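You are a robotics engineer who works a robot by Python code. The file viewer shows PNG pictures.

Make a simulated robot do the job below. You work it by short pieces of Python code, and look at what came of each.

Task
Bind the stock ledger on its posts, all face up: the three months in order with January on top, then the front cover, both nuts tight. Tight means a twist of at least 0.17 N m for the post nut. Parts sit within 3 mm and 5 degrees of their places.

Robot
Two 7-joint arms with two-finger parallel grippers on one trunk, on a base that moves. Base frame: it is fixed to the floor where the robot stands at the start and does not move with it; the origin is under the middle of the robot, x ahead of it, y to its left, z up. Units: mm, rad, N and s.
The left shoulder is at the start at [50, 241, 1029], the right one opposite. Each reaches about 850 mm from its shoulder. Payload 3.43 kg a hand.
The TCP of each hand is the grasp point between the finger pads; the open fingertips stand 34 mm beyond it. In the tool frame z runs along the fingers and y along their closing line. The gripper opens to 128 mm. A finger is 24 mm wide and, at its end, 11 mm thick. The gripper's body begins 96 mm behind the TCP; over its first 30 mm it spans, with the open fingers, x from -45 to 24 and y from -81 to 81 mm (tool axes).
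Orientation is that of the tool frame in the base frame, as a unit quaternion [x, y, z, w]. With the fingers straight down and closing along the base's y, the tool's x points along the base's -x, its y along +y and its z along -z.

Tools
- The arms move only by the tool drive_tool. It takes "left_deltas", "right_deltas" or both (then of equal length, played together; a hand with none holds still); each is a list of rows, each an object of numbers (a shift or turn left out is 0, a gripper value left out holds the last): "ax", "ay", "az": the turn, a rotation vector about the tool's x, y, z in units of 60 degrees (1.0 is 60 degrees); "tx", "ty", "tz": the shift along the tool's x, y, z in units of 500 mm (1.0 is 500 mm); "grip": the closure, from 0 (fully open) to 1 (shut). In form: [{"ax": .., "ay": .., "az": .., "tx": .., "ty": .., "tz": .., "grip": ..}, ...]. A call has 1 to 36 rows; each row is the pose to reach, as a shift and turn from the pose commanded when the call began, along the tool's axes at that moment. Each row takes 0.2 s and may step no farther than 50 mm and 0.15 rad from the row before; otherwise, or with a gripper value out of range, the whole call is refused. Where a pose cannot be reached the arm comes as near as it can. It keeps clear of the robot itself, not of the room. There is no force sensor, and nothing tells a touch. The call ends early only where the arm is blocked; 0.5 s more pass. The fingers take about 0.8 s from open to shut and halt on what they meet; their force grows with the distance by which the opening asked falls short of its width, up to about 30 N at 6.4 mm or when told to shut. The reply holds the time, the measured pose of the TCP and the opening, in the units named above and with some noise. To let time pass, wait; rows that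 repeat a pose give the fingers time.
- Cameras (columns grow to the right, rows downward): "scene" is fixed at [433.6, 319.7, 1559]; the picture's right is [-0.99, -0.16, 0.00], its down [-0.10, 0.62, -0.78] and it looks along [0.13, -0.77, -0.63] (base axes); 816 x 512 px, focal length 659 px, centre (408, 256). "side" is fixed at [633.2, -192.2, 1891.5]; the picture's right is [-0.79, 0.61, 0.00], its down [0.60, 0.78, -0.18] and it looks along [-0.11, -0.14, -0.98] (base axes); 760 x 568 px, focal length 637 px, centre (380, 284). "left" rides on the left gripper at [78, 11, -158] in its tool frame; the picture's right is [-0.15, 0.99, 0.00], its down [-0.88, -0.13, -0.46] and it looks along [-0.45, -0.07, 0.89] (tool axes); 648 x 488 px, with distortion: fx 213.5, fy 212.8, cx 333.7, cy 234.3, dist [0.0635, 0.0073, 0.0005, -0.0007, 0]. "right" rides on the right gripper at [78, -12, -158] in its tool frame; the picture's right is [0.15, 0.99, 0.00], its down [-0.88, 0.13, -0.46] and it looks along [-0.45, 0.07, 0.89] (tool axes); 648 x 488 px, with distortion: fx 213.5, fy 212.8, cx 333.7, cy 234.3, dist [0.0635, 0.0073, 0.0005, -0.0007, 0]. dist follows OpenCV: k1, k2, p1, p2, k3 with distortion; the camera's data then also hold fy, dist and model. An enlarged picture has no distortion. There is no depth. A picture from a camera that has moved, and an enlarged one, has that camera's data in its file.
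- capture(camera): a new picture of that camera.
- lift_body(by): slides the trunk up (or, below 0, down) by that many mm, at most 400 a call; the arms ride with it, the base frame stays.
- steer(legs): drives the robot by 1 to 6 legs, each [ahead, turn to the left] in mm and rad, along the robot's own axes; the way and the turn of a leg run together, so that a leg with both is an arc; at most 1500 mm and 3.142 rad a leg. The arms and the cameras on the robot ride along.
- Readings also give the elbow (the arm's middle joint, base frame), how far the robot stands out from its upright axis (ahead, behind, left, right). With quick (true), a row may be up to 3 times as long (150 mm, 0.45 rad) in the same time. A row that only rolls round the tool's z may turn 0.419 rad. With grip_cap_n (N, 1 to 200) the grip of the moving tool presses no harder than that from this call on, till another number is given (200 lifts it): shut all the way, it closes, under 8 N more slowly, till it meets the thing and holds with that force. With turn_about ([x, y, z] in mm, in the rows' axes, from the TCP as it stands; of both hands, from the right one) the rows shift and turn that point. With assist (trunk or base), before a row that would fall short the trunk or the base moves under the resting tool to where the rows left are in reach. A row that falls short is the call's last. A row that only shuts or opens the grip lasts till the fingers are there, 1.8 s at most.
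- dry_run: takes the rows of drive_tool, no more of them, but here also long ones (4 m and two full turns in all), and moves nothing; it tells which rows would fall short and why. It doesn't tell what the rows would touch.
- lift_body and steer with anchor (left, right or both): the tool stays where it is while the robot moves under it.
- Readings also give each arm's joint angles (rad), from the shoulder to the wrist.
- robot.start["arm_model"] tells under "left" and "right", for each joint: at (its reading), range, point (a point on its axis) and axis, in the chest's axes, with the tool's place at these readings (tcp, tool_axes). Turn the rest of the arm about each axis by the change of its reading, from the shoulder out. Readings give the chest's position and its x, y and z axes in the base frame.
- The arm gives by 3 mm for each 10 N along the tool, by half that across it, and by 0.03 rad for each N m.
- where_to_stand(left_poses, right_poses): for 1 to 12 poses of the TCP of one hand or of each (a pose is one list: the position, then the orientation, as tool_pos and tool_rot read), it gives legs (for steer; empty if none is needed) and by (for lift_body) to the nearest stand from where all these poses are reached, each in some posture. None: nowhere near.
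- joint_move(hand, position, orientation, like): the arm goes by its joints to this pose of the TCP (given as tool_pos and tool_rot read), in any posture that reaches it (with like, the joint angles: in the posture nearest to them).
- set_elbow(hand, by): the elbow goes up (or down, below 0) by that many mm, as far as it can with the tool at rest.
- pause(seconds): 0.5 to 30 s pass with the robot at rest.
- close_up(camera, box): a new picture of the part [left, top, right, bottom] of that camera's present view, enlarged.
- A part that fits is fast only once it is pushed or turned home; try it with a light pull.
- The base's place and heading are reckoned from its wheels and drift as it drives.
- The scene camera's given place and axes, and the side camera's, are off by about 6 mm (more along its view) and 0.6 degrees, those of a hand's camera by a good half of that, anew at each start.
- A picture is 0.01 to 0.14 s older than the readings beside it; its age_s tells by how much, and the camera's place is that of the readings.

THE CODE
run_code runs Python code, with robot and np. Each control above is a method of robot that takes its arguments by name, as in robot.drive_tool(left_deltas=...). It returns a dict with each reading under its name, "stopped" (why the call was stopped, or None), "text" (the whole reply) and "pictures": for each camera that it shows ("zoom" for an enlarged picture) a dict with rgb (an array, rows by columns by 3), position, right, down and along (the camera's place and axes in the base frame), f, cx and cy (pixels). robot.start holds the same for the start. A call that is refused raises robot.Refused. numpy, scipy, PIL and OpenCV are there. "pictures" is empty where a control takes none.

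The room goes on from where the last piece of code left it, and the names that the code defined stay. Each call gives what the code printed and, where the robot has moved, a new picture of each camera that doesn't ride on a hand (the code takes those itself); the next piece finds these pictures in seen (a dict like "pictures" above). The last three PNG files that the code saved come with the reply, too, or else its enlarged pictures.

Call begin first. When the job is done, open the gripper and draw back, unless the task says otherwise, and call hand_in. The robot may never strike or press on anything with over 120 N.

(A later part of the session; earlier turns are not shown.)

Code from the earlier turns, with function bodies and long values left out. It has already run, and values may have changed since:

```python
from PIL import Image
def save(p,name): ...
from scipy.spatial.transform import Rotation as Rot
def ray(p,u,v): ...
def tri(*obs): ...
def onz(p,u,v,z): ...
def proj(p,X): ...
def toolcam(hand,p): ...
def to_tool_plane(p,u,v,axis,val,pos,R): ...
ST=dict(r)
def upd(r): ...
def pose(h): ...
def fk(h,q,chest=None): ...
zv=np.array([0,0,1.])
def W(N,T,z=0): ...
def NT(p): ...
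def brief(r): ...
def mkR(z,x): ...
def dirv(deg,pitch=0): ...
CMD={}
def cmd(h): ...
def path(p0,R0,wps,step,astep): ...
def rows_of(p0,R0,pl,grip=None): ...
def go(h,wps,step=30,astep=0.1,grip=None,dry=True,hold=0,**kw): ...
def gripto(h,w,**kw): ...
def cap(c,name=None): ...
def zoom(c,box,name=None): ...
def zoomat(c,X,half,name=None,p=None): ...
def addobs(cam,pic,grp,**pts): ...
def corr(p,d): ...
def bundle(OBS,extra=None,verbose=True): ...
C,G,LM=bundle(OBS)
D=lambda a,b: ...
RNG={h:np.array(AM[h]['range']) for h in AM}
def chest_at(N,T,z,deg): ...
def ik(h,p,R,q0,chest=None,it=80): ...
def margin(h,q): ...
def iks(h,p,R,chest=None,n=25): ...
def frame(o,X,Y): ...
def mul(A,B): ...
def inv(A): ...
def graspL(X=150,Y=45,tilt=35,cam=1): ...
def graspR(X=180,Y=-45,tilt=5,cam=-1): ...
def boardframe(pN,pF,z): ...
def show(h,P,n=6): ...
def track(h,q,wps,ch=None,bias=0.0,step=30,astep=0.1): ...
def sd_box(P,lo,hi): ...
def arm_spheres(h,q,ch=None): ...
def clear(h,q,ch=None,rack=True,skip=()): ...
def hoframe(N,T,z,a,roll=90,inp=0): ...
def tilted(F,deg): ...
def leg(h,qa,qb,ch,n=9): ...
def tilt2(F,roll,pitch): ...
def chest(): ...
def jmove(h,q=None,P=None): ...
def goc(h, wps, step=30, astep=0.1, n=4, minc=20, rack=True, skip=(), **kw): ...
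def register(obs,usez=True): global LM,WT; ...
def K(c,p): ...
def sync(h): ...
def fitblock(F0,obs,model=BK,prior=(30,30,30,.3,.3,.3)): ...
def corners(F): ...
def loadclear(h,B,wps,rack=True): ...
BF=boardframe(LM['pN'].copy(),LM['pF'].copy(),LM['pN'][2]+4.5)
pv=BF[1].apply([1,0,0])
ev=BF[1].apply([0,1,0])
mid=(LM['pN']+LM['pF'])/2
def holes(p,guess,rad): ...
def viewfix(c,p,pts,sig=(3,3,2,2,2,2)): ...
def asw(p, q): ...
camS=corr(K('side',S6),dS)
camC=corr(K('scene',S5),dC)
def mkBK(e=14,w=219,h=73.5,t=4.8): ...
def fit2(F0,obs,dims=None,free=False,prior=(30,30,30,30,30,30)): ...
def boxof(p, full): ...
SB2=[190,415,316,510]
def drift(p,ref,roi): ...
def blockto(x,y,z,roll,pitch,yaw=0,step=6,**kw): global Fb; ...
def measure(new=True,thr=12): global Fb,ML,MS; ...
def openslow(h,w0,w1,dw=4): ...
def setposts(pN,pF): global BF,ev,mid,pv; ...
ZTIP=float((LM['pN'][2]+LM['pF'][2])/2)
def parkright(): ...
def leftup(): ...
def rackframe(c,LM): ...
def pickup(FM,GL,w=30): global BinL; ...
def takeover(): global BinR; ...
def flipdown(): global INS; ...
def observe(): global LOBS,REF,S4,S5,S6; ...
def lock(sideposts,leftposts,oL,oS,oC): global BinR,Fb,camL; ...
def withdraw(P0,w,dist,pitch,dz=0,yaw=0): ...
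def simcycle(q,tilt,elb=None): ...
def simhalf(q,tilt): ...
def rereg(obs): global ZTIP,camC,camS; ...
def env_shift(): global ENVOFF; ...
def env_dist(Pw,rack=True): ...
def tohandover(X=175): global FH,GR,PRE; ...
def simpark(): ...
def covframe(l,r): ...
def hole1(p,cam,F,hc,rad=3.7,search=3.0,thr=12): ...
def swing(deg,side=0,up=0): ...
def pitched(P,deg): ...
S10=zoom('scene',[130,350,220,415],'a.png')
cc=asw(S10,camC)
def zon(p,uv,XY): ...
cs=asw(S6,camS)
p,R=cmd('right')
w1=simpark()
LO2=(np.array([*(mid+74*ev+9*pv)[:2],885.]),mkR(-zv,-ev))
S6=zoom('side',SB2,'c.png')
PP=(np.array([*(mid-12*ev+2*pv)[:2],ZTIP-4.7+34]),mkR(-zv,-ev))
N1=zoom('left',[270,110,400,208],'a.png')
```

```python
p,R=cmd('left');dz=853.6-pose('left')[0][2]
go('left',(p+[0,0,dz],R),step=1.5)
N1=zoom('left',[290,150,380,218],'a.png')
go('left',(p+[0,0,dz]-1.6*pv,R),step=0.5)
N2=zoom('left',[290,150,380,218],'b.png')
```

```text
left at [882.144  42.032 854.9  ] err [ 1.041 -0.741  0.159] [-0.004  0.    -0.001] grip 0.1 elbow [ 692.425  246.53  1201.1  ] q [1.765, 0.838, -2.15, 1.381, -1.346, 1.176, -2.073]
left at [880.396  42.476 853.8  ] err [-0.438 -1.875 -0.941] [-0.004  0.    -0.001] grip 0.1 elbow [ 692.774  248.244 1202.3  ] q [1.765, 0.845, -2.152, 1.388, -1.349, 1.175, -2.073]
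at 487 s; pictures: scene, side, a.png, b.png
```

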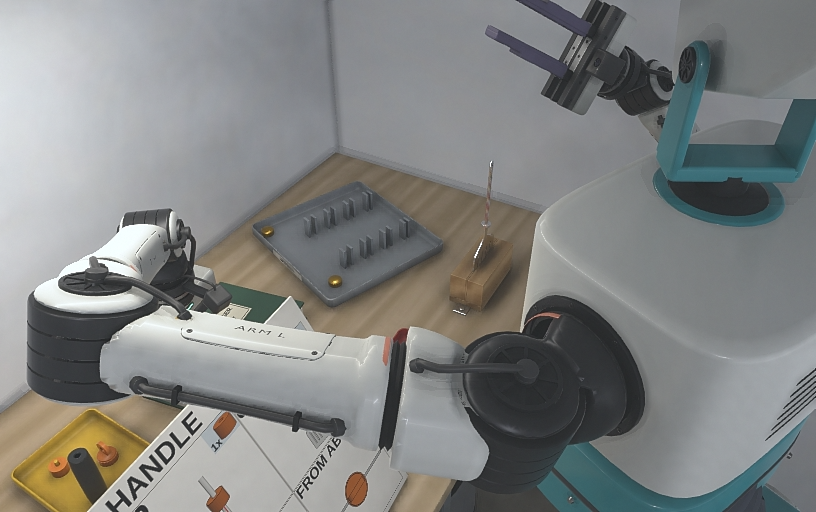

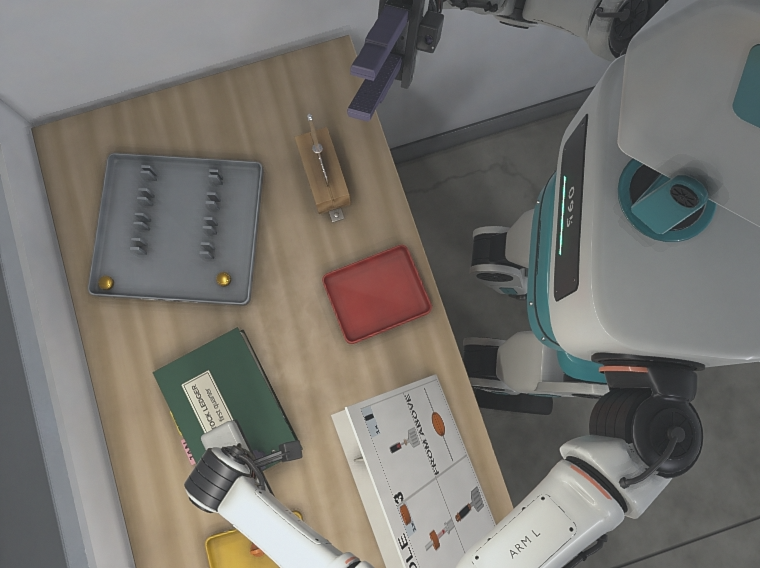

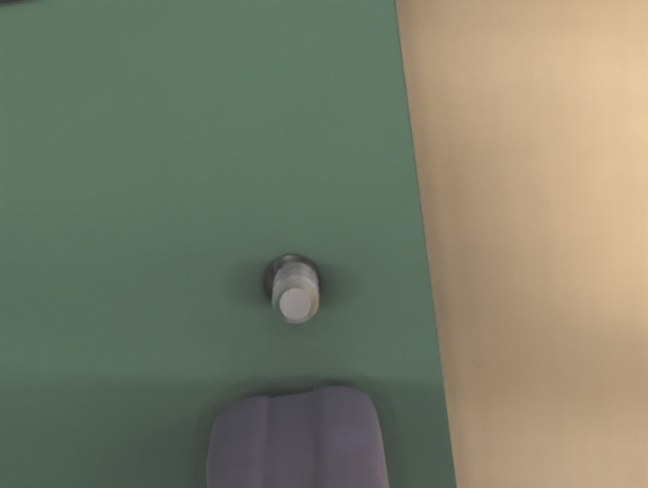

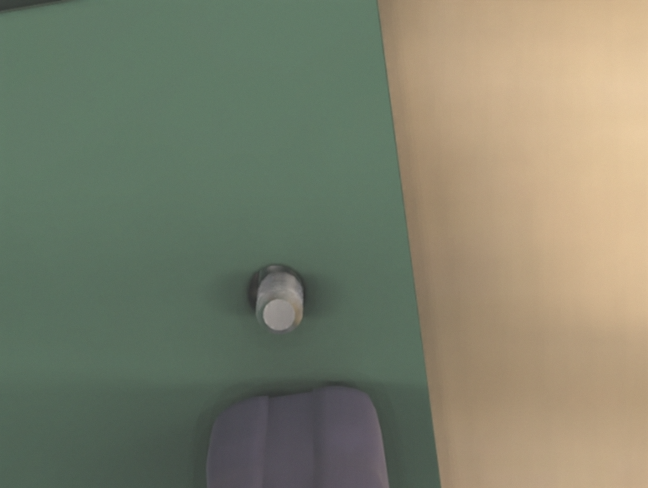

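```python
pl=zoom('left',[200,130,460,326],'l1.png')
ps=zoom('scene',[130,350,220,415],'s1.png')
```

```text
at 487 s; pictures: l1.png, s1.png
```

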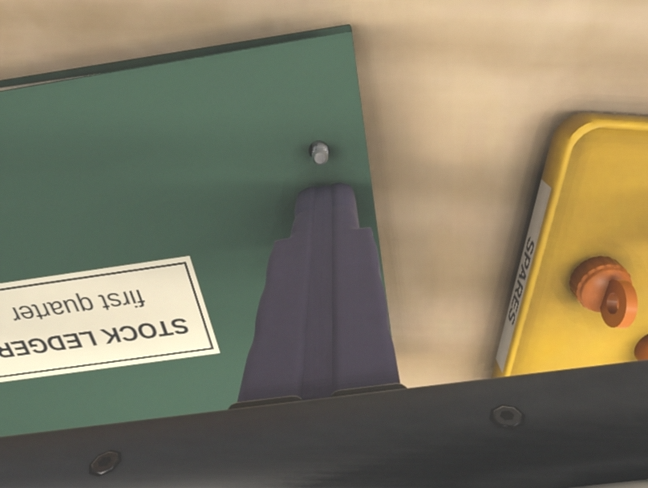

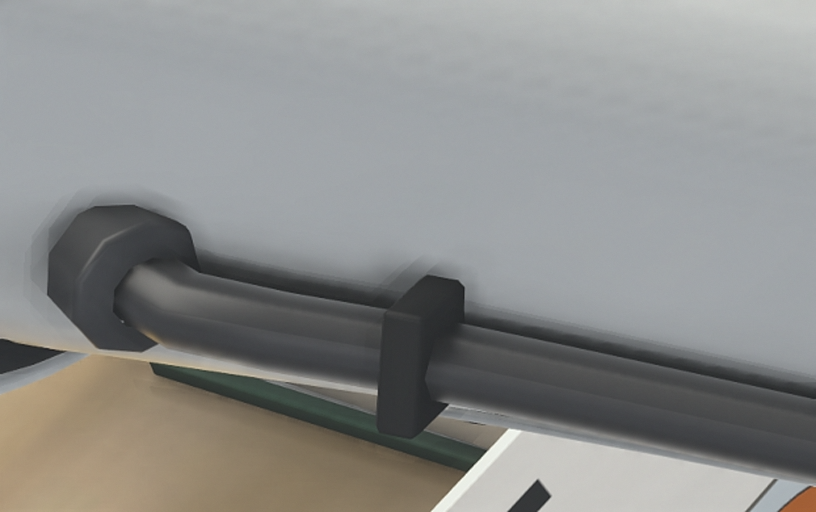

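```python
p,R=cmd('left')
go('left',(p-zv*2,R)); a=zoom('left',[280,160,380,235],'l1.png')
go('left',(p-zv*4,R)); b=zoom('left',[280,160,380,235],'l2.png')
print(ST['left_tool_pos'])
go('left',(p+zv*30,R))
leftup()
ps=zoom('scene',[130,350,220,415],'s1.png')
```

```text
left at [879.903  41.771 853.4  ] err [-0.932 -2.58   0.659] [-0.004  0.    -0.001] grip 0.1 elbow [ 695.564  247.85  1201.5  ] q [1.759, 0.841, -2.15, 1.384, -1.349, 1.173, -2.075]
left at [879.742  41.926 853.4  ] err [-1.093 -2.424  2.659] [-0.002 -0.002 -0.001] grip 0.1 elbow [ 695.564  247.85  1201.5  ] q [1.759, 0.841, -2.15, 1.382, -1.351, 1.169, -2.073]
[843.5, -253.4, 853.4]
left at [879.975  41.266 884.7  ] err [-0.86  -3.084 -0.041] [-0.004  0.    -0.001] grip 0.1 elbow [ 688.068  256.763 1212.8  ] q [1.819, 0.86, -2.129, 1.41, -1.34, 1.241, -2.068]
left at [ 791.742   89.011 1270.3  ] err [ 1.742 -0.989  0.3  ] grip 0.1 elbow [ 585.124  378.004 1258.4  ] q [2.529, 1.281, -1.723, 1.681, -1.11, 1.686, -2.222] worst (109, 'sign', 'cam')
at 492 s; pictures: scene, side, l1.png, l2.png, s1.png
```

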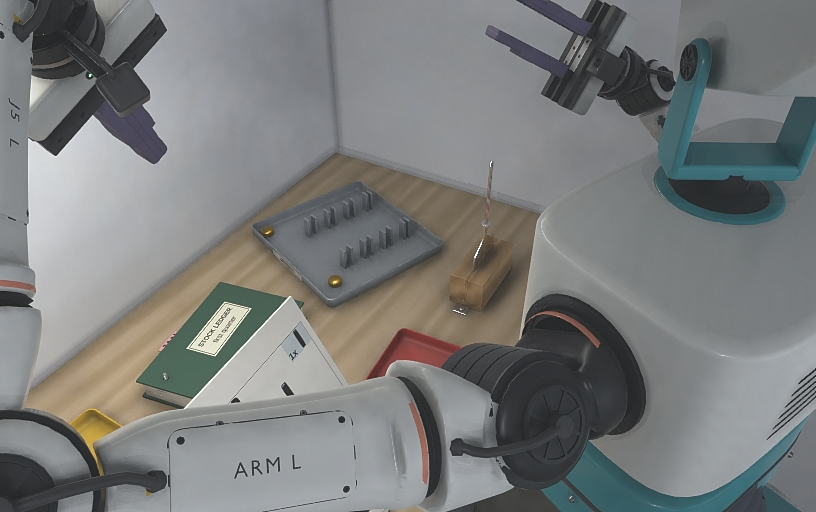

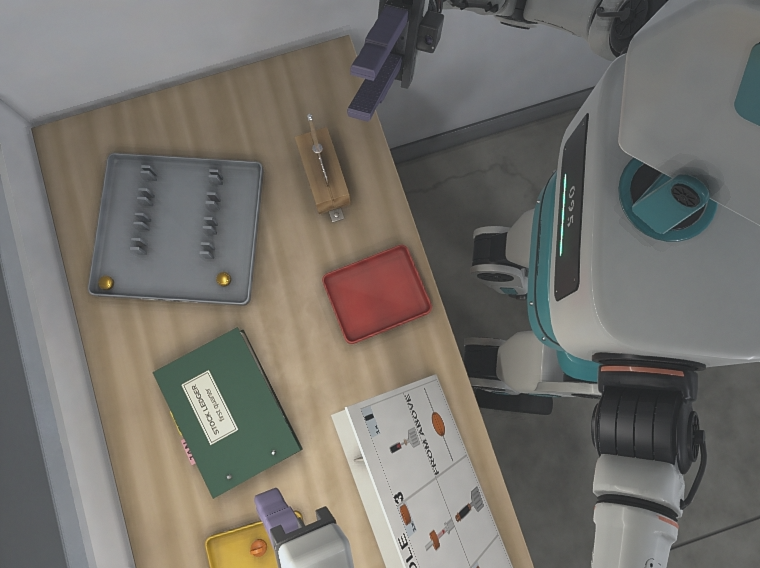

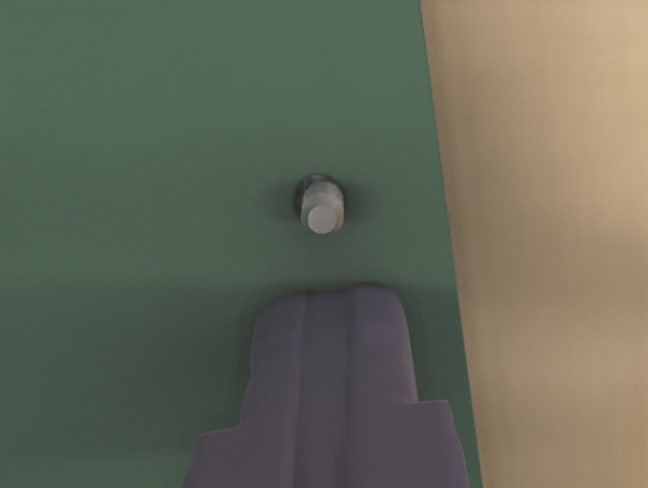

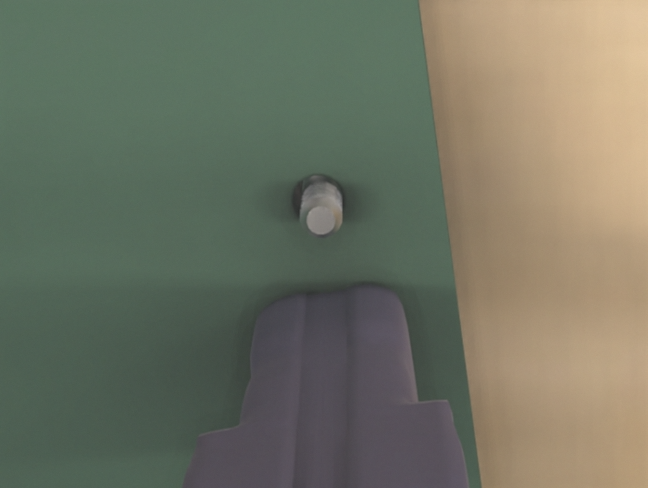

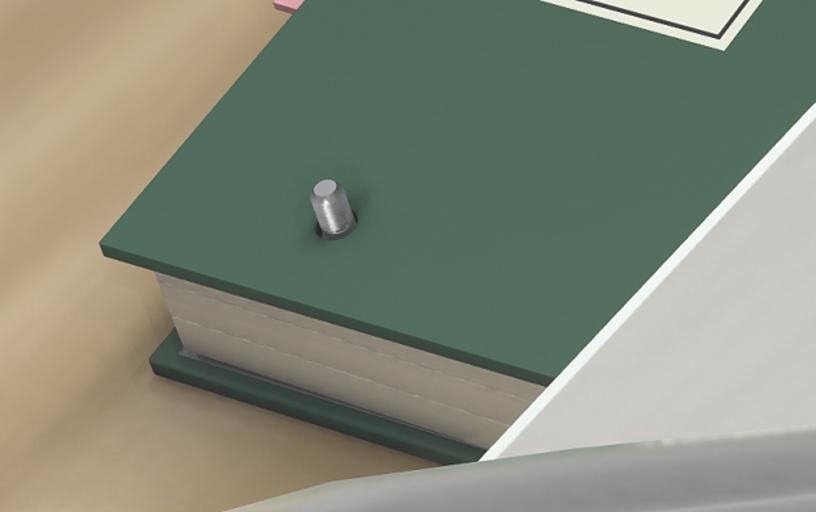

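```python
q=asw(ps,camC)
print('proj tipF',proj(q,LM['pF']))
print('tip',zon(q,(325,188),BF[1].inv().apply(LM['pF']-BF[0])[:2]),'hole',zon(q,(336,224),BF[1].inv().apply(LM['pF']-BF[0])[:2]))
for dz in (0,5,8,10,12): print(dz,proj(q,LM['pF']-zv*dz))
pz=zoom('side',SB2,'s2.png');q2=asw(pz,camS)
for k in('pN','pF'):
    for dz in (0,5,8,10,12): print(k,dz,proj(q2,LM[k]-zv*dz))
pz3=zoom('side',[85,255,145,300],'s3.png')
pz4=zoom('side',[195,258,255,303],'s4.png')
```

```text
proj tipF [[321.703 190.79 ]]
tip (np.float64(0.4), 0.7) hole (np.float64(-9.5), 0.4)
0 [[321.703 190.79 ]]
5 [[328.035 208.847]]
8 [[331.814 219.624]]
10 [[334.325 226.785]]
12 [[336.83  233.927]]
pN 0 [[500.  227.5]]
pN 5 [[503.001 226.064]]
pN 8 [[504.788 225.209]]
pN 10 [[505.973 224.642]]
pN 12 [[507.154 224.077]]
pF 0 [[231. 373.]]
pF 5 [[235.317 370.853]]
pF 8 [[237.888 369.575]]
pF 10 [[239.593 368.727]]
pF 12 [[241.292 367.882]]
at 492 s; pictures: s2.png, s3.png, s4.png
```

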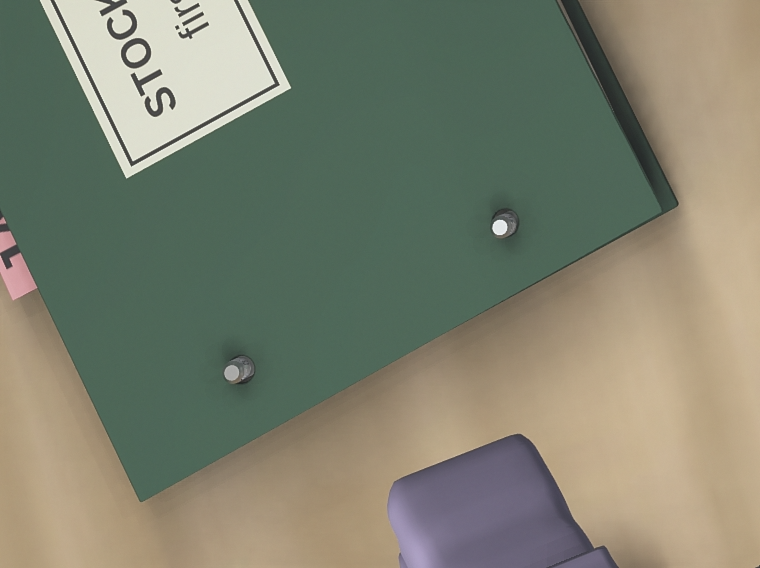

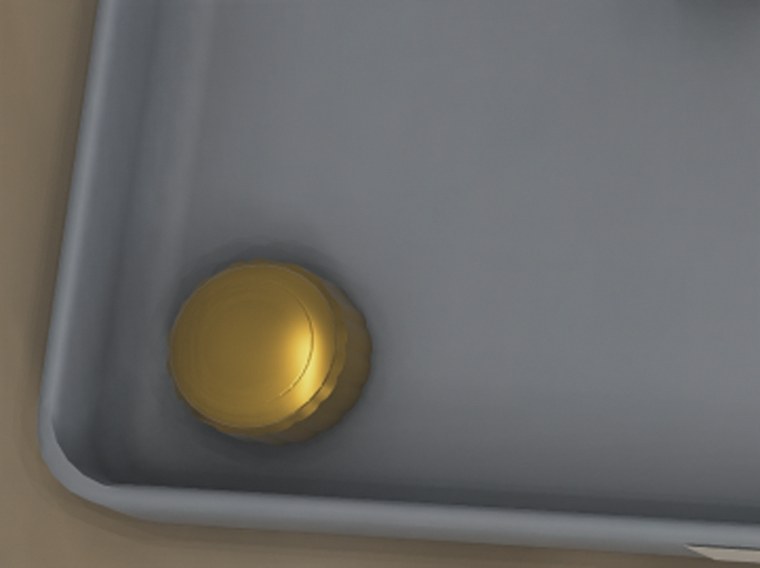

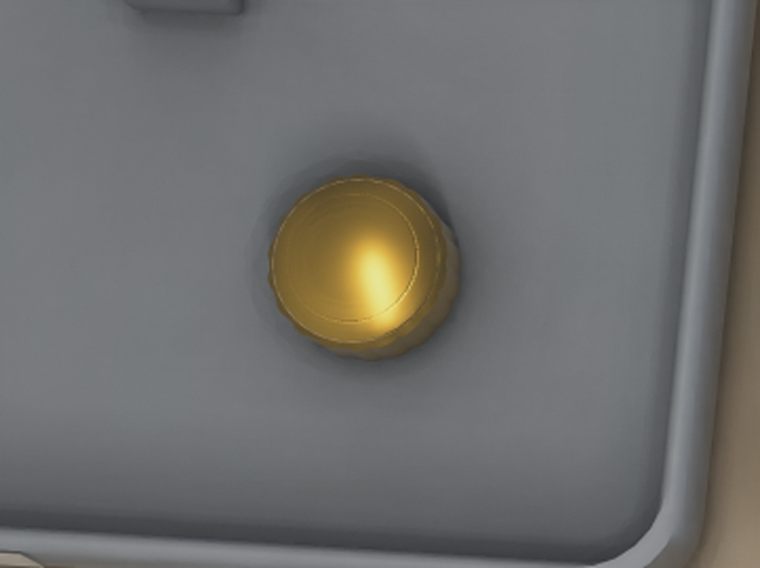

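```python
nR=zoom('scene',[311,266,359,296],'s1.png');nL=zoom('scene',[244,217,292,247],'s2.png')
print(NT(LM['nutR']),NT(LM['nutL']))
print(proj(asw(nR,camC),LM['nutR']),proj(asw(nL,camC),LM['nutL']),nR['f'])
print(proj(asw(pz4,camS),LM['nutR']),proj(asw(pz3,camS),LM['nutL']),pz3['f'])
```

```text
[ 858.695 -268.968  784.765] [1056.129 -327.292  785.965]
[[397.461 282.363]] [[385.603 254.101]] 10547.3
[[358.765 274.218]] [[256.515 359.326]] 8037.2
at 492 s; pictures: s1.png, s2.png
```

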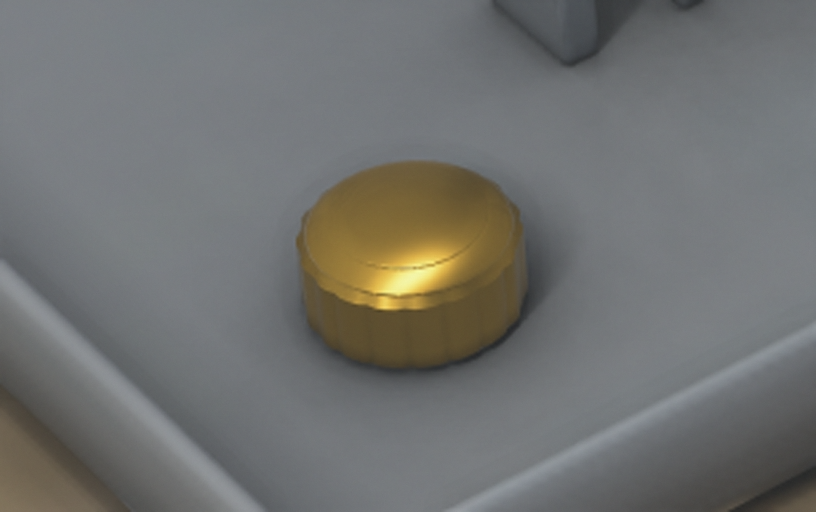

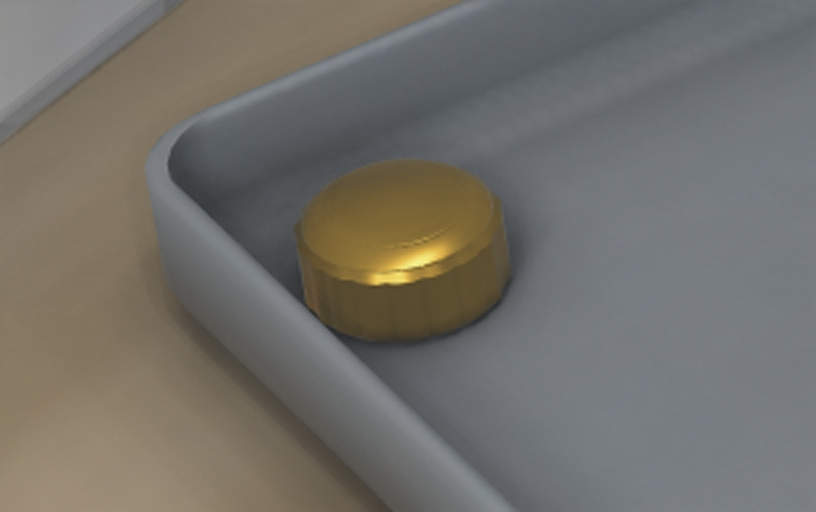

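```python
a=zoom('side',[380,130,760,430],'s1.png')
b=cap('right','r1.png');c=cap('left','l1.png')
```

```text
at 492 s; pictures: s1.png, r1.png, l1.png
```

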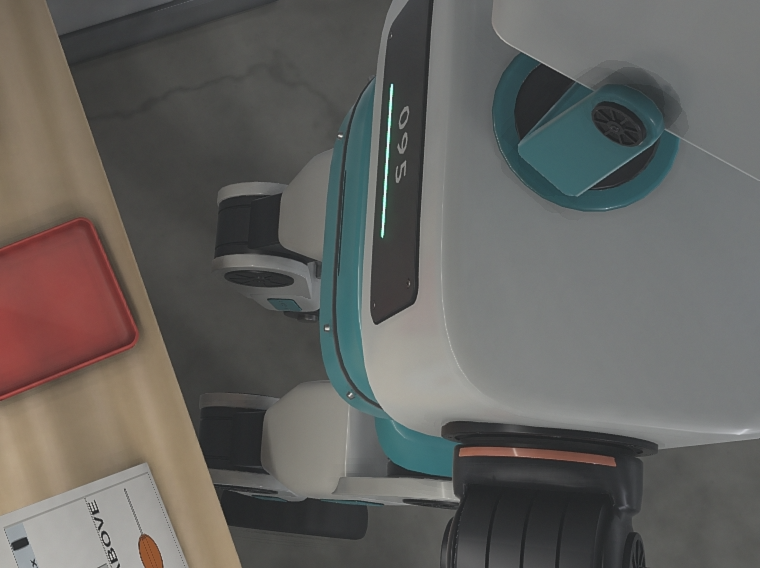

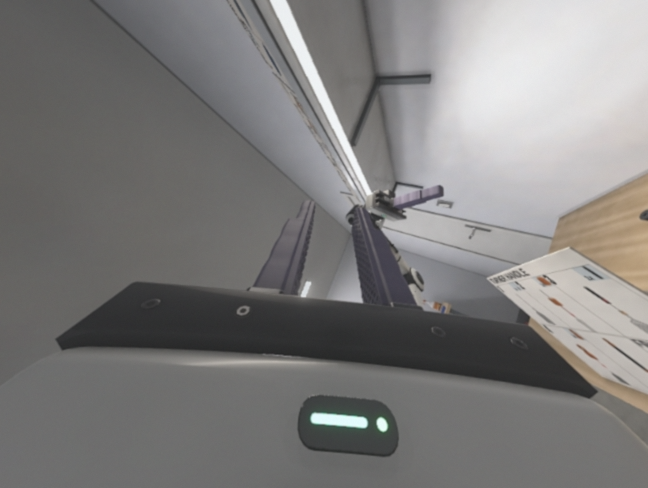

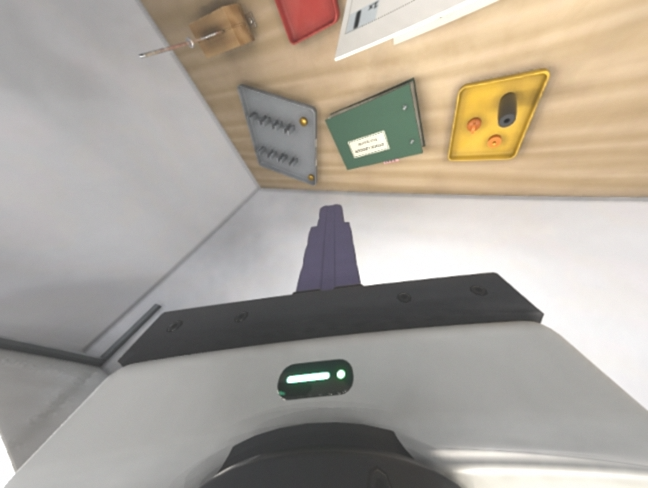

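```python
print(RNG['left'])
t,Rm,pts,ax=fk('left',ST['left_joint angles']);print(NT(pts),NT(t),np.linalg.norm(np.diff(np.vstack([pts,t]),axis=0),axis=1))
```

```text
[[-1.152  2.967]
 [-0.401  2.566]
 [-2.566  2.566]
 [ 0.035  2.513]
 [-2.862  2.862]
 [-2.007  2.007]
 [-3.002  3.002]]
[[ 375.932   82.912 1173.503]
 [ 403.33   141.194 1173.509]
 [ 455.152  215.3   1195.315]
 [ 585.601  377.525 1259.827]
 [ 638.122  332.238 1329.143]
 [ 723.971  204.756 1463.315]
 [ 739.61   177.825 1417.981]] [ 790.92    88.836 1268.955] [ 64.401  93.02  217.935  98.051 204.019  55.    180.999]
at 492 s; pictures: none, as the robot has not moved
```

```python
def nutpose(X,az,tilt,flip=1,h=3):
    z=dirv(az,90-tilt); x=flip*np.cross(np.cross(zv,dirv(az)),z)
    Rr=mkR(z,x); return X-z*28+zv*h,Rr
XL=W(1056,-327,788);XR=W(858,-269,788)
for hd in(-43,-60,-75,-90):
  for zc in(1173,1110,1050):
    ch=chest_at(254,-56,zc,hd);s='hd %d z %d '%(hd,zc)
    for tilt in(0,10,20,30,40,50,60):
        p,R=nutpose(XL,-21,tilt,-1);qs=iks('left',p,R,ch,8)
        qs=[q for q in qs if q[3]>0.25]
        if qs: s+='| nutL tilt %d m %.2f q4 %.2f clr %s xz %.2f'%(tilt,margin('left',qs[0]),qs[0][3],clear('left',qs[0],ch,False),R.as_matrix()[2,0]);break
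    print(s)
```

```text
hd -43 z 1173 | nutL tilt 40 m 0.55 q4 0.62 clr (-22, 'sign', 'elbow') xz 0.64
hd -43 z 1110 | nutL tilt 30 m 0.29 q4 0.32 clr (44, 'sign', 'elbow') xz 0.50
hd -43 z 1050 | nutL tilt 30 m 0.40 q4 0.47 clr (-1, 'sign', 'upper') xz 0.50
hd -60 z 1173 | nutL tilt 20 m 0.59 q4 0.62 clr (30, 'sign', 'upper') xz 0.34
hd -60 z 1110 | nutL tilt 20 m 0.16 q4 0.75 clr (45, 'sign', 'upper') xz 0.34
hd -60 z 1050 | nutL tilt 20 m 0.52 q4 0.80 clr (51, 'wallB', 'cam') xz 0.34
hd -75 z 1173 | nutL tilt 10 m 0.60 q4 0.63 clr (17, 'wallB', 'cam') xz 0.17
hd -75 z 1110 | nutL tilt 10 m 0.62 q4 0.75 clr (17, 'wallB', 'cam') xz 0.17
hd -75 z 1050 | nutL tilt 10 m 0.54 q4 0.78 clr (17, 'wallB', 'cam') xz 0.17
hd -90 z 1173 | nutL tilt 10 m 0.42 q4 0.87 clr (17, 'wallB', 'cam') xz 0.17
hd -90 z 1110 | nutL tilt 0 m 0.38 q4 0.41 clr (-15, 'wallB', 'cam') xz 0.00
hd -90 z 1050 | nutL tilt 0 m 0.37 q4 0.46 clr (-15, 'wallB', 'cam') xz 0.00
at 492 s; pictures: none, as the robot has not moved
```

```python
from PIL import Image, ImageDraw
ps0=robot.start['pictures']['right'];im=Image.fromarray(ps0['rgb']).resize((1296,976));d=ImageDraw.Draw(im)
for az in range(-80,-150,-10):
    X=W(254,-56,0)+dirv(az)*533;u,v=proj(ps0,X)[0]*2;d.ellipse([u-4,v-4,u+4,v+4],outline='red');d.text((u+5,v),str(az),fill='red')
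im.save('r0.png')
for hd in(-43,-50,-58):
    ch=chest_at(254,-56,1173,hd)
    for nm,X in(('pN',LM['pN']),('pF',LM['pF']),('nutR',W(858,-269,792))):
        q0=np.array(ST['left_joint angles'])
        t,Rm,_,_=fk('left',q0,ch)
        R1=mkR(-zv,dirv(200));wps=[(X+zv*200,R1),(X+zv*30,R1)]
        qs=track('left',q0,wps,ch)
        if qs is None: print(hd,nm,'none');continue
        print(hd,nm,qs[-1].round(2),min(clear('left',q,ch,False) for q in qs),NT(fk('left',qs[-1],ch)[2][3]))
    for tilt in (25,30,35,40,45):
        p,R=nutpose(XL,-21,tilt,-1);R1=mkR(-zv,dirv(270))
        qs=track('left',q0,[(W(880,-250,1000),R1),(p+W(-100,30,100),R),(p,R)],ch)
        if qs is None: print(hd,tilt,'none');continue
        print(hd,'nutL',tilt,qs[-1].round(2),min(clear('left',q,ch,False) for q in qs),NT(fk('left',qs[-1],ch)[2][3]))
```

```text
-43 pN [ 2.    1.49 -2.29  1.81 -1.6   1.28 -1.73] (32, 'sign', 'cam') [ 696.532  281.72  1178.288]
-43 pF [ 1.89  1.34 -2.23  1.44 -1.45  1.24 -1.98] (70, 'sign', 'elbow') [ 721.567  245.235 1188.471]
-43 nutR [ 1.61  0.48 -2.1   1.04 -1.26  1.15 -1.56] (62, 'sign', 'elbow') [ 749.155  -13.859 1173.946]
-43 25 none
-43 30 none
-43 nutL 35 [ 1.4   0.25 -2.15  0.39 -1.47  0.68  0.74] (28, 'sign', 'elbow') [ 713.707  -73.858 1109.951]
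-43 nutL 40 [ 1.45  0.31 -2.25  0.61 -1.71  0.59  1.07] (27, 'sign', 'elbow') [ 726.682  -56.456 1124.358]
-43 nutL 45 [ 1.47  0.35 -2.29  0.74 -1.99  0.55  1.39] (27, 'sign', 'elbow') [ 731.937  -47.562 1128.908]
-50 pN [ 2.17  1.79 -2.33  1.88 -1.74  1.45 -1.76] (17, 'sign', 'elbow') [ 682.692  284.376 1132.307]
-50 pF [ 2.07  1.6  -2.31  1.53 -1.57  1.33 -1.98] (43, 'sign', 'elbow') [ 716.803  250.437 1164.502]
-50 nutR [ 1.66  0.7  -2.14  1.23 -1.32  1.12 -1.47] (80, 'sign', 'elbow') [ 773.338   -9.521 1184.063]
-50 nutL 25 [ 1.39  0.35 -2.05  0.25 -1.28  0.87  0.48] (53, 'sign', 'elbow') [ 726.342 -104.272 1109.378]
-50 nutL 30 [ 1.47  0.49 -2.14  0.61 -1.49  0.74  0.8 ] (48, 'sign', 'elbow') [ 750.066  -69.68  1133.193]
-50 nutL 35 [ 1.5   0.54 -2.21  0.78 -1.7   0.65  1.06] (50, 'sign', 'elbow') [ 757.663  -54.961 1142.869]
-50 nutL 40 [ 1.52  0.57 -2.25  0.9  -1.95  0.61  1.32] (51, 'sign', 'elbow') [ 761.399  -46.183 1146.443]
-50 nutL 45 [ 1.51  0.59 -2.25  0.98 -2.21  0.62  1.57] (47, 'sign', 'elbow') [ 763.675  -39.045 1143.784]
-58 pN none
-58 pF none
-58 nutR [ 1.72  0.95 -2.18  1.41 -1.39  1.1  -1.39] (84, 'sign', 'upper') [ 793.16    -6.693 1189.836]
-58 nutL 25 [ 1.51  0.73 -2.14  0.76 -1.47  0.8   0.78] (67, 'sign', 'upper') [ 777.577  -72.329 1148.598]
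-58 nutL 30 [ 1.55  0.78 -2.19  0.91 -1.66  0.71  1.  ] (68, 'sign', 'upper') [ 782.805  -57.609 1156.033]
-58 nutL 35 [ 1.57  0.81 -2.23  1.03 -1.89  0.66  1.24] (68, 'sign', 'upper') [ 785.675  -47.79  1159.46 ]
-58 nutL 40 [ 1.56  0.83 -2.25  1.12 -2.13  0.65  1.47] (66, 'sign', 'upper') [ 787.376  -40.684 1158.723]
-58 nutL 45 [ 1.54  0.85 -2.25  1.18 -2.36  0.67  1.69] (61, 'tray', 'motor') [ 788.322  -35.273 1154.02 ]
at 492 s; pictures: r0.png
```

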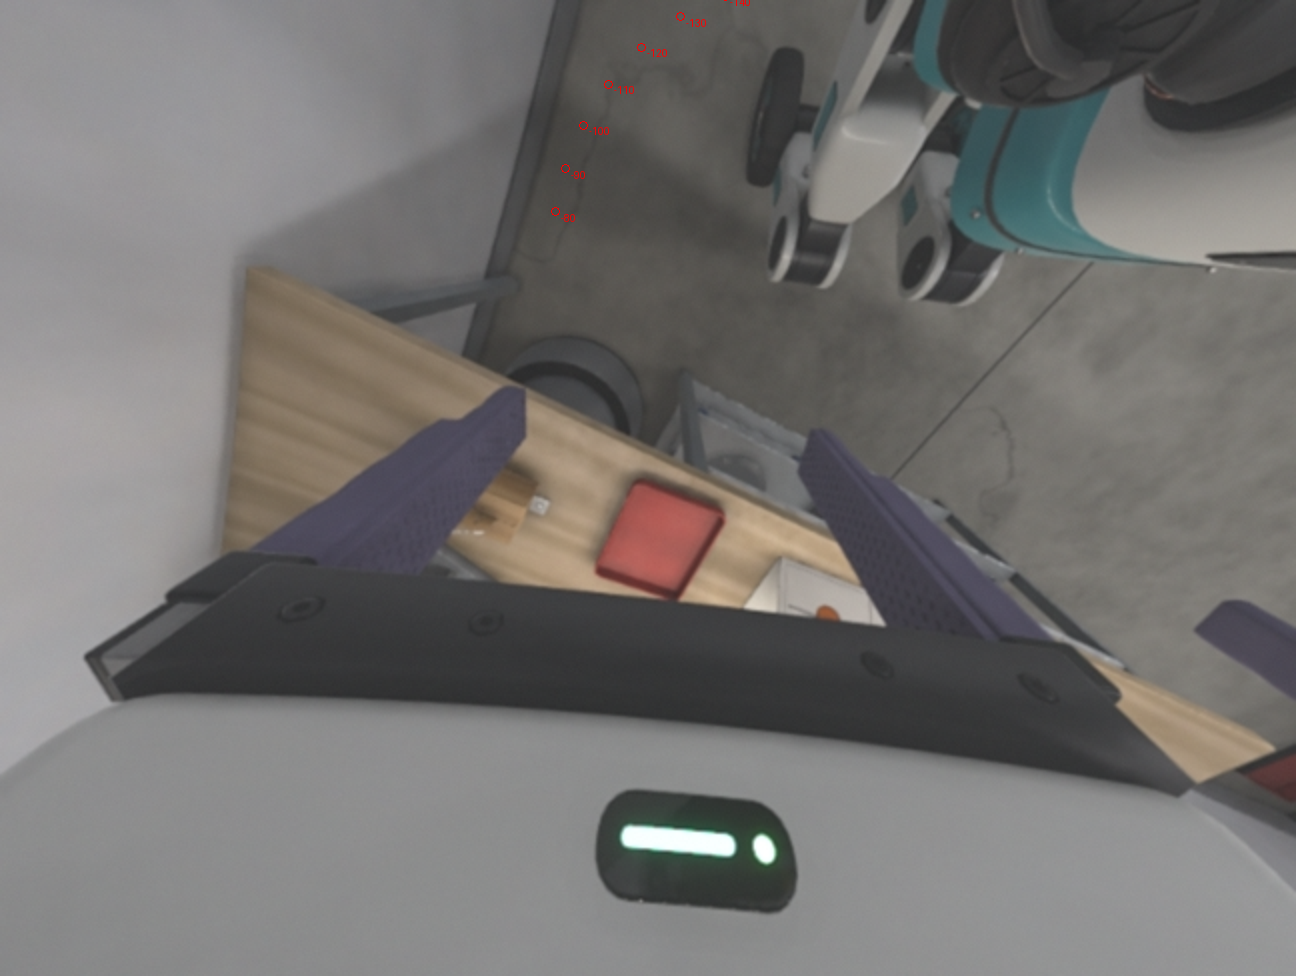

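```python
r=upd(robot.steer(legs=[[0,-0.30]]));brief(r)
if not r['stopped']:
    r=upd(robot.steer(legs=[[0,-0.17]]));brief(r)
CMD.clear()
print(clear('left',ST['left_joint angles'],None,False),clear('right',ST['right_joint angles'],None,False))
pl=cap('left','l1.png')
```

```text
stopped: None | clock 493.8 | base [220.6, -139.2, -1.071] chest [222.4, -137.3, 1173.5]
left NT [ 810.352  -74.206 1268.4  ] grip 0.1 elbow [ 698.656  264.32  1258.3  ] q [2.525, 1.286, -1.721, 1.686, -1.112, 1.677, -2.22]
right NT [ 490.106 -373.415 1289.   ] grip 35.8 elbow [ 108.56  -495.424  961.4  ] q [0.485, 0.639, -0.202, 2.269, -0.92, 0.496, 0.834]
stopped: None | clock 495.2 | base [221.8, -136.6, -1.248] chest [222.0, -137.6, 1173.5]
left NT [ 797.51  -170.582 1269.5  ] grip 0.1 elbow [ 746.569  180.596 1260.   ] q [2.525, 1.285, -1.719, 1.688, -1.112, 1.677, -2.222]
right NT [ 431.808 -410.44  1288.4  ] grip 35.8 elbow [  32.116 -461.544  963.   ] q [0.483, 0.639, -0.202, 2.271, -0.92, 0.496, 0.834]
(137, 'sign', 'upper') (81, 'wallR', 'cam')
at 495 s; pictures: scene, side, l1.png
```

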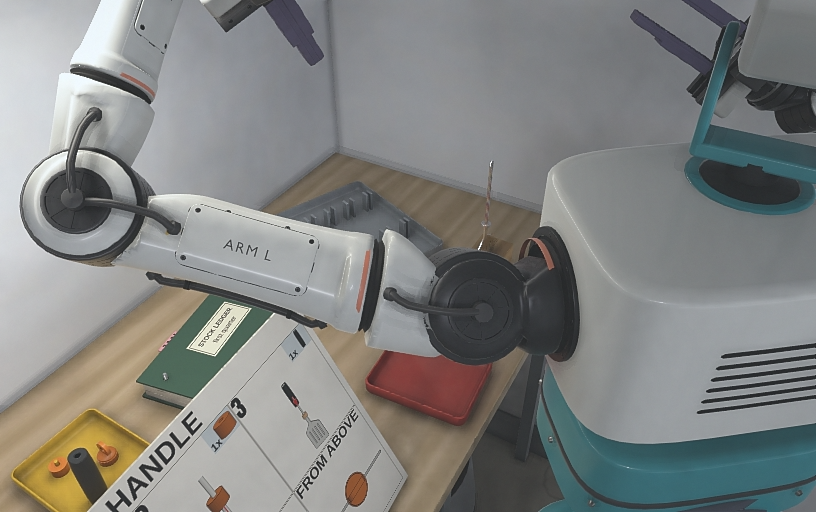

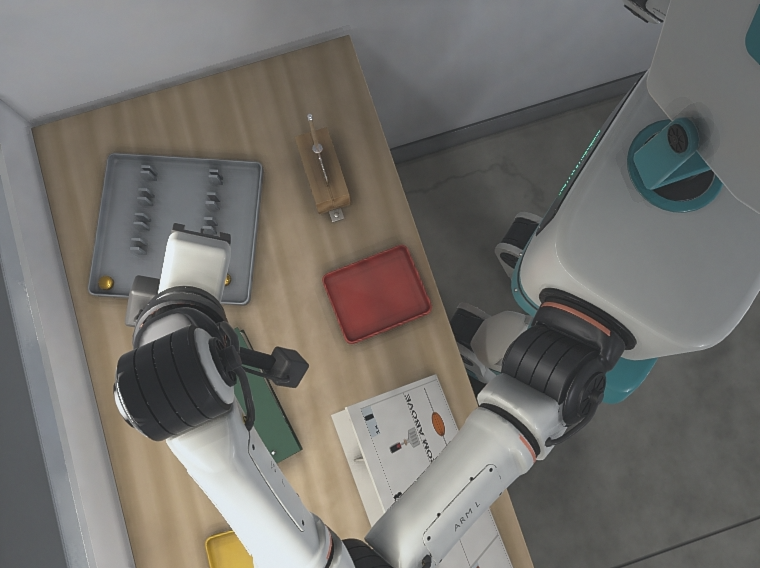

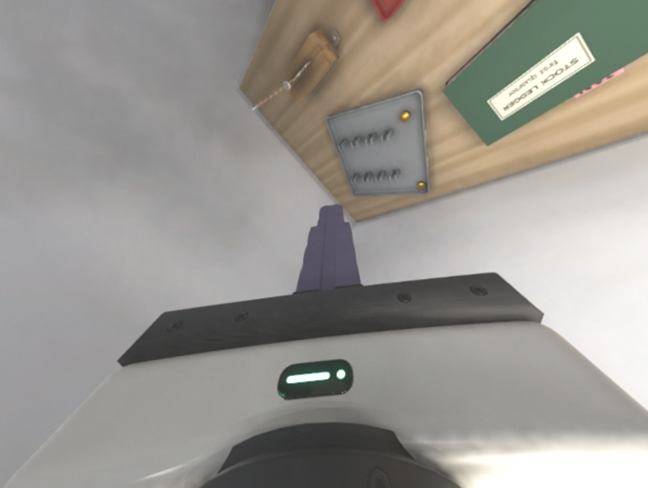

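```python
sync('left')
R1=mkR(-zv,dirv(260))
goc('left',[(W(870,-250,1020),R1)],step=35,rack=False)
pA=cap('left','l1.png')
pN_,RN_=nutpose(XL,-21,35,-1)
goc('left',[(pN_+W(-50,18,90),RN_)],step=35,rack=False)
pB=cap('left','l2.png')
```

```text
left at [ 869.606 -250.114 1020.4  ] err [-0.394 -0.114  0.4  ] grip 0.1 elbow [ 771.809   35.84  1267.5  ] q [2.068, 0.848, -2.103, 1.337, -1.225, 1.51, -0.45] worst (134, 'sign', 'upper')
left at [ 989.78  -304.821  904.9  ] err [-1.226 -1.576  0.964] grip 0.1 elbow [ 783.861   14.325 1204.6  ] q [1.765, 0.836, -2.14, 1.353, -1.972, 0.92, 1.297] worst (95, 'sign', 'upper')
at 507 s; pictures: scene, side, l1.png, l2.png
```

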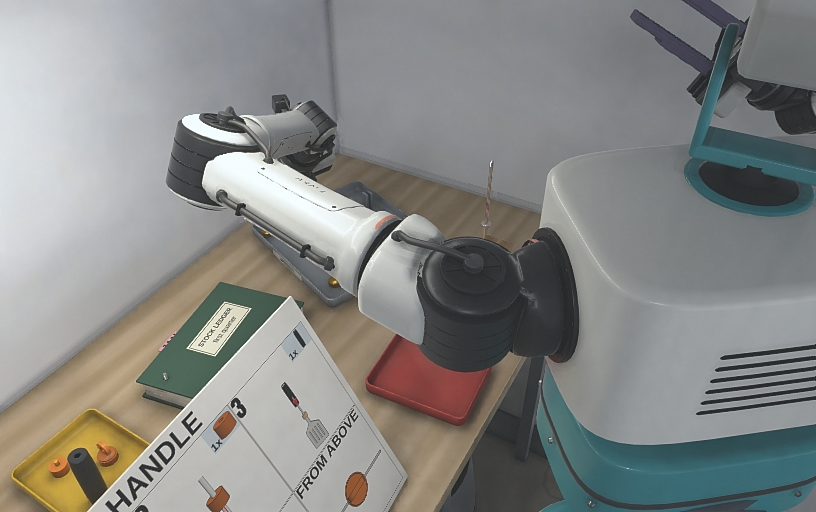

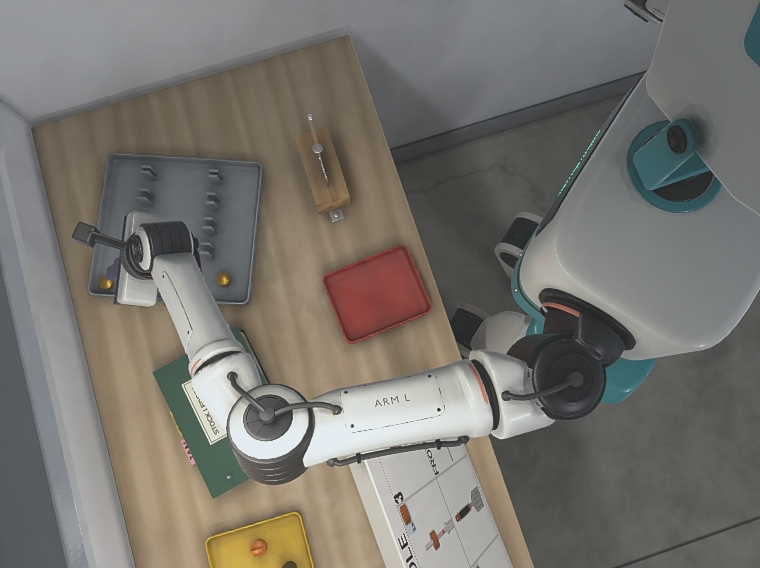

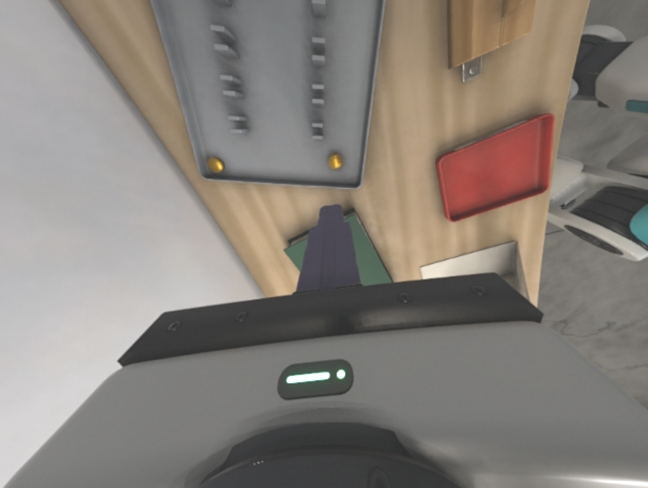

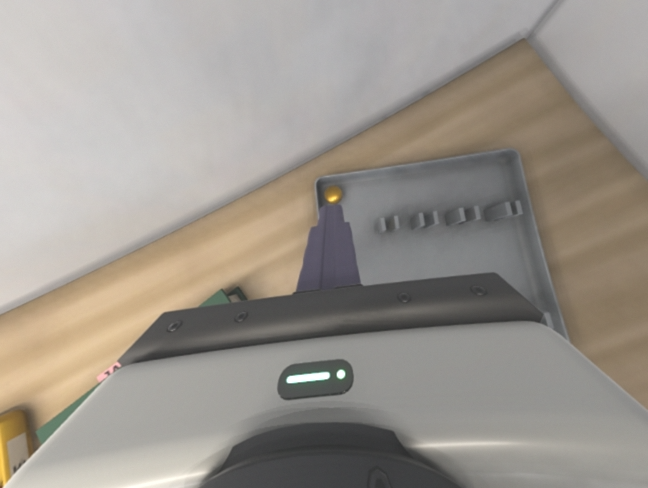

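```python
zB=zoom('left',[280,155,388,236],'l1.png');PB=pose('left')
goc('left',[(pN_+W(-35,13,30),RN_)],step=25,rack=False)
zC=zoom('left',[280,150,388,231],'l2.png');PC=pose('left')
print(proj(K('left',zB),XL),proj(K('left',zC),XL))
```

```text
left at [1003.981 -308.396  841.6  ] err [-2.026 -0.151 -2.336] grip 0.1 elbow [ 779.279  -14.442 1175.9  ] q [1.639, 0.747, -2.197, 1.19, -1.97, 0.77, 1.325] worst (77, 'sign', 'upper')
[[308.638 239.256]] [[283.658 242.093]]
at 508 s; pictures: scene, side, l1.png, l2.png
```

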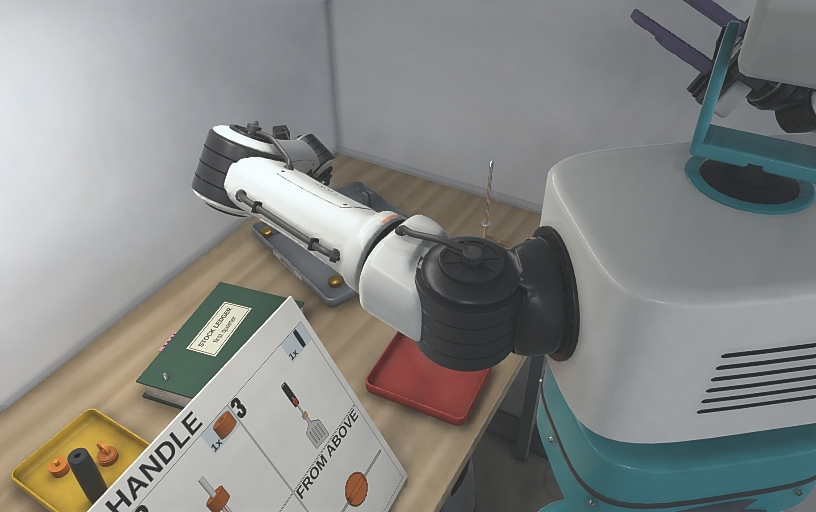

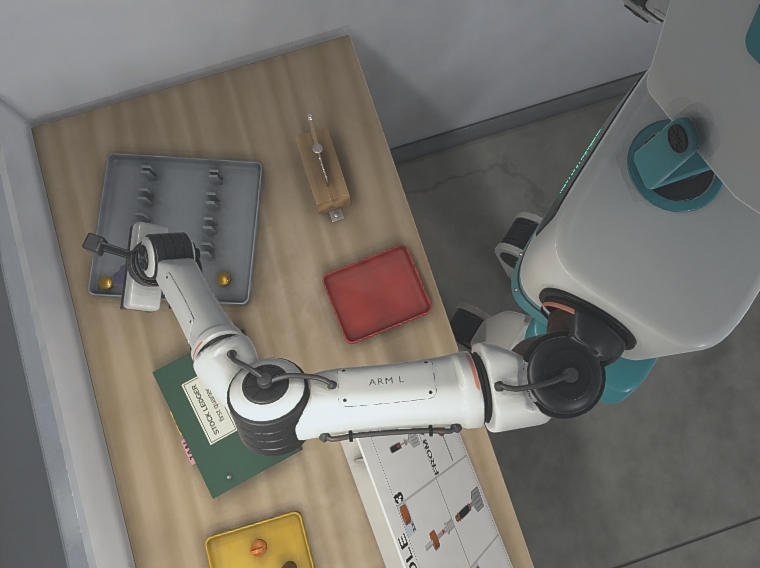

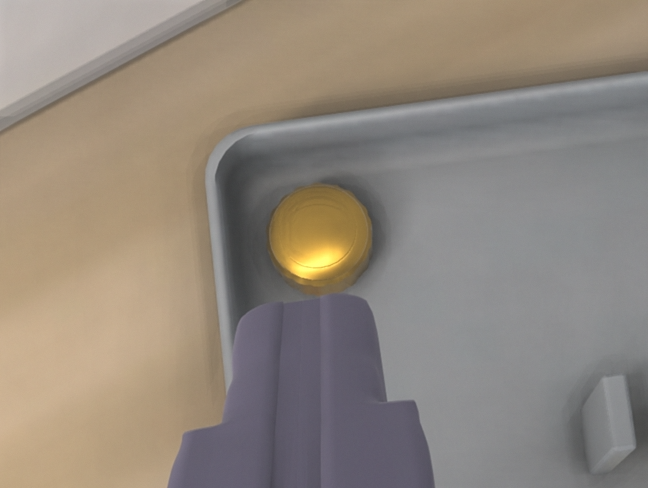

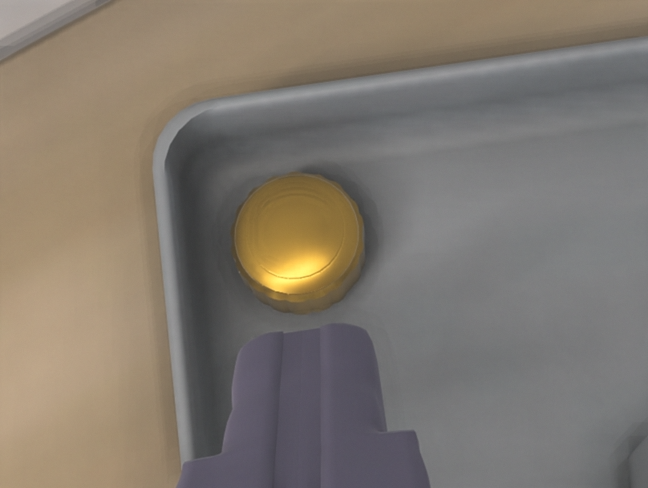

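```python
kB,kC=K('left',zB),K('left',zC)
print('tri',[NT(x) if i==0 else x for i,x in enumerate(tri((kB,319,231),(kC,299,231)))])
print('tri+A',[NT(x) if i==0 else x for i,x in enumerate(tri((kB,319,231),(kC,299,231),(K('left',pA),214.5,164)))])
print('tri fixed',[NT(x) if i==0 else x for i,x in enumerate(tri((asw(pz3,camS),250,345),(asw(nL,camC),400,203)))])
print('tri fixed R',[NT(x) if i==0 else x for i,x in enumerate(tri((asw(pz4,camS),354,258),(asw(nR,camC),410,217)))])
for z in(792,795,798):
    a=onz(kC,299,231,z);print(z,NT(onz(kB,319,231,z)),NT(a),'dia',np.linalg.norm(onz(kC,234,238,z-3)-onz(kC,364,238,z-3)),np.linalg.norm(onz(kB,269,236,z-3)-onz(kB,372,236,z-3)))
p,R=PC
for l in[(12,0,34),(12,0,37),(-12,0,34),(12,11,34),(12,-11,34)]: print(l,proj(kC,p+R.apply(l)))
print('rim far',NT(onz(kC,300,100,797)),NT(onz(kC,600,58,797)),'rim left',NT(onz(kC,170,240,797)),NT(onz(kC,190,440,797)))
```

```text
tri [array([1058.184, -330.692,  783.106]), [0.2, 0.2]]
tri+A [array([1059.335, -330.467,  779.094]), [0.4, 0.8, 1.2]]
tri fixed [array([1052.89 , -327.027,  794.993]), [0.5, 0.5]]
tri fixed R [array([ 856.57 , -268.867,  795.262]), [0.4, 0.4]]
792 [1055.219 -329.729  792.   ] [1054.996 -330.155  792.   ] dia 24.100721841323942 24.18814568393324
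795 [1054.228 -329.471  795.   ] [1053.911 -329.907  795.   ] dia 23.78300894404625 23.937985188869852
798 [1053.238 -329.213  798.   ] [1052.825 -329.659  798.   ] dia 23.465296046768554 23.68782469380661
(12, 0, 34) [[290.794 328.214]]
(12, 0, 37) [[291.139 321.908]]
(-12, 0, 34) [[314.004 464.477]]
(12, 11, 34) [[360.052 318.161]]
(12, -11, 34) [[222.028 338.196]]
rim far [1074.702 -341.559  797.   ] [1054.272 -391.434  797.   ] rim left [1063.394 -308.824  797.   ] [1029.344 -295.038  797.   ]
at 508 s; pictures: none, as the robot has not moved
```

```python
Xn=W(1053.9,-329.8,0);av=dirv(-22);lv=np.cross(zv,av)
_,RN=nutpose(XL,-22,35,-1);Ledge=np.array([-12,1.7,34.])
def edgeto(s,l,z,**kw): return go('left',(Xn+av*s+lv*l+zv*z-RN.apply(Ledge),RN),**kw)
def edge():
    p,R=pose('left');e=p+R.apply(Ledge)-Xn;return np.array([e@av,e@lv,e[2]]).round(1)
import io,contextlib
def quiet(f,*a,**k):
    with contextlib.redirect_stdout(io.StringIO()): return f(*a,**k)
edgeto(0,-1,812,step=20);print(edge())
for z in(805,802,800,798.5,797,795.5,794):
    quiet(edgeto,0,-1,z);e=edge();print(z,e,(e[2]-z).round(1))
    if e[2]-z>1.0 and z<801: break
zD=zoom('left',[280,150,388,231],'l1.png')
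```

```text
left at [1043.972 -327.044  846.1  ] err [-1.222 -1.516 -0.634] [-0.002 -0.004 -0.002] grip 0.1 elbow [ 768.45   -44.143 1157.7  ] q [1.557, 0.649, -2.122, 0.892, -1.777, 0.731, 1.044]
[ -0.7  -3.  811.3]
805 [ -0.3  -1.8 804. ] -1.0
802 [  0.3  -2.3 801.3] -0.7
800 [  0.1  -1.9 799.3] -0.7
798.5 [ -0.1  -1.  797.8] -0.7
797 [  0.5  -2.4 796.8] -0.2
795.5 [  0.4  -2.1 796.5] 1.0
794 [  0.6  -2.2 796.4] 2.4
at 513 s; pictures: scene, side, l1.png
```

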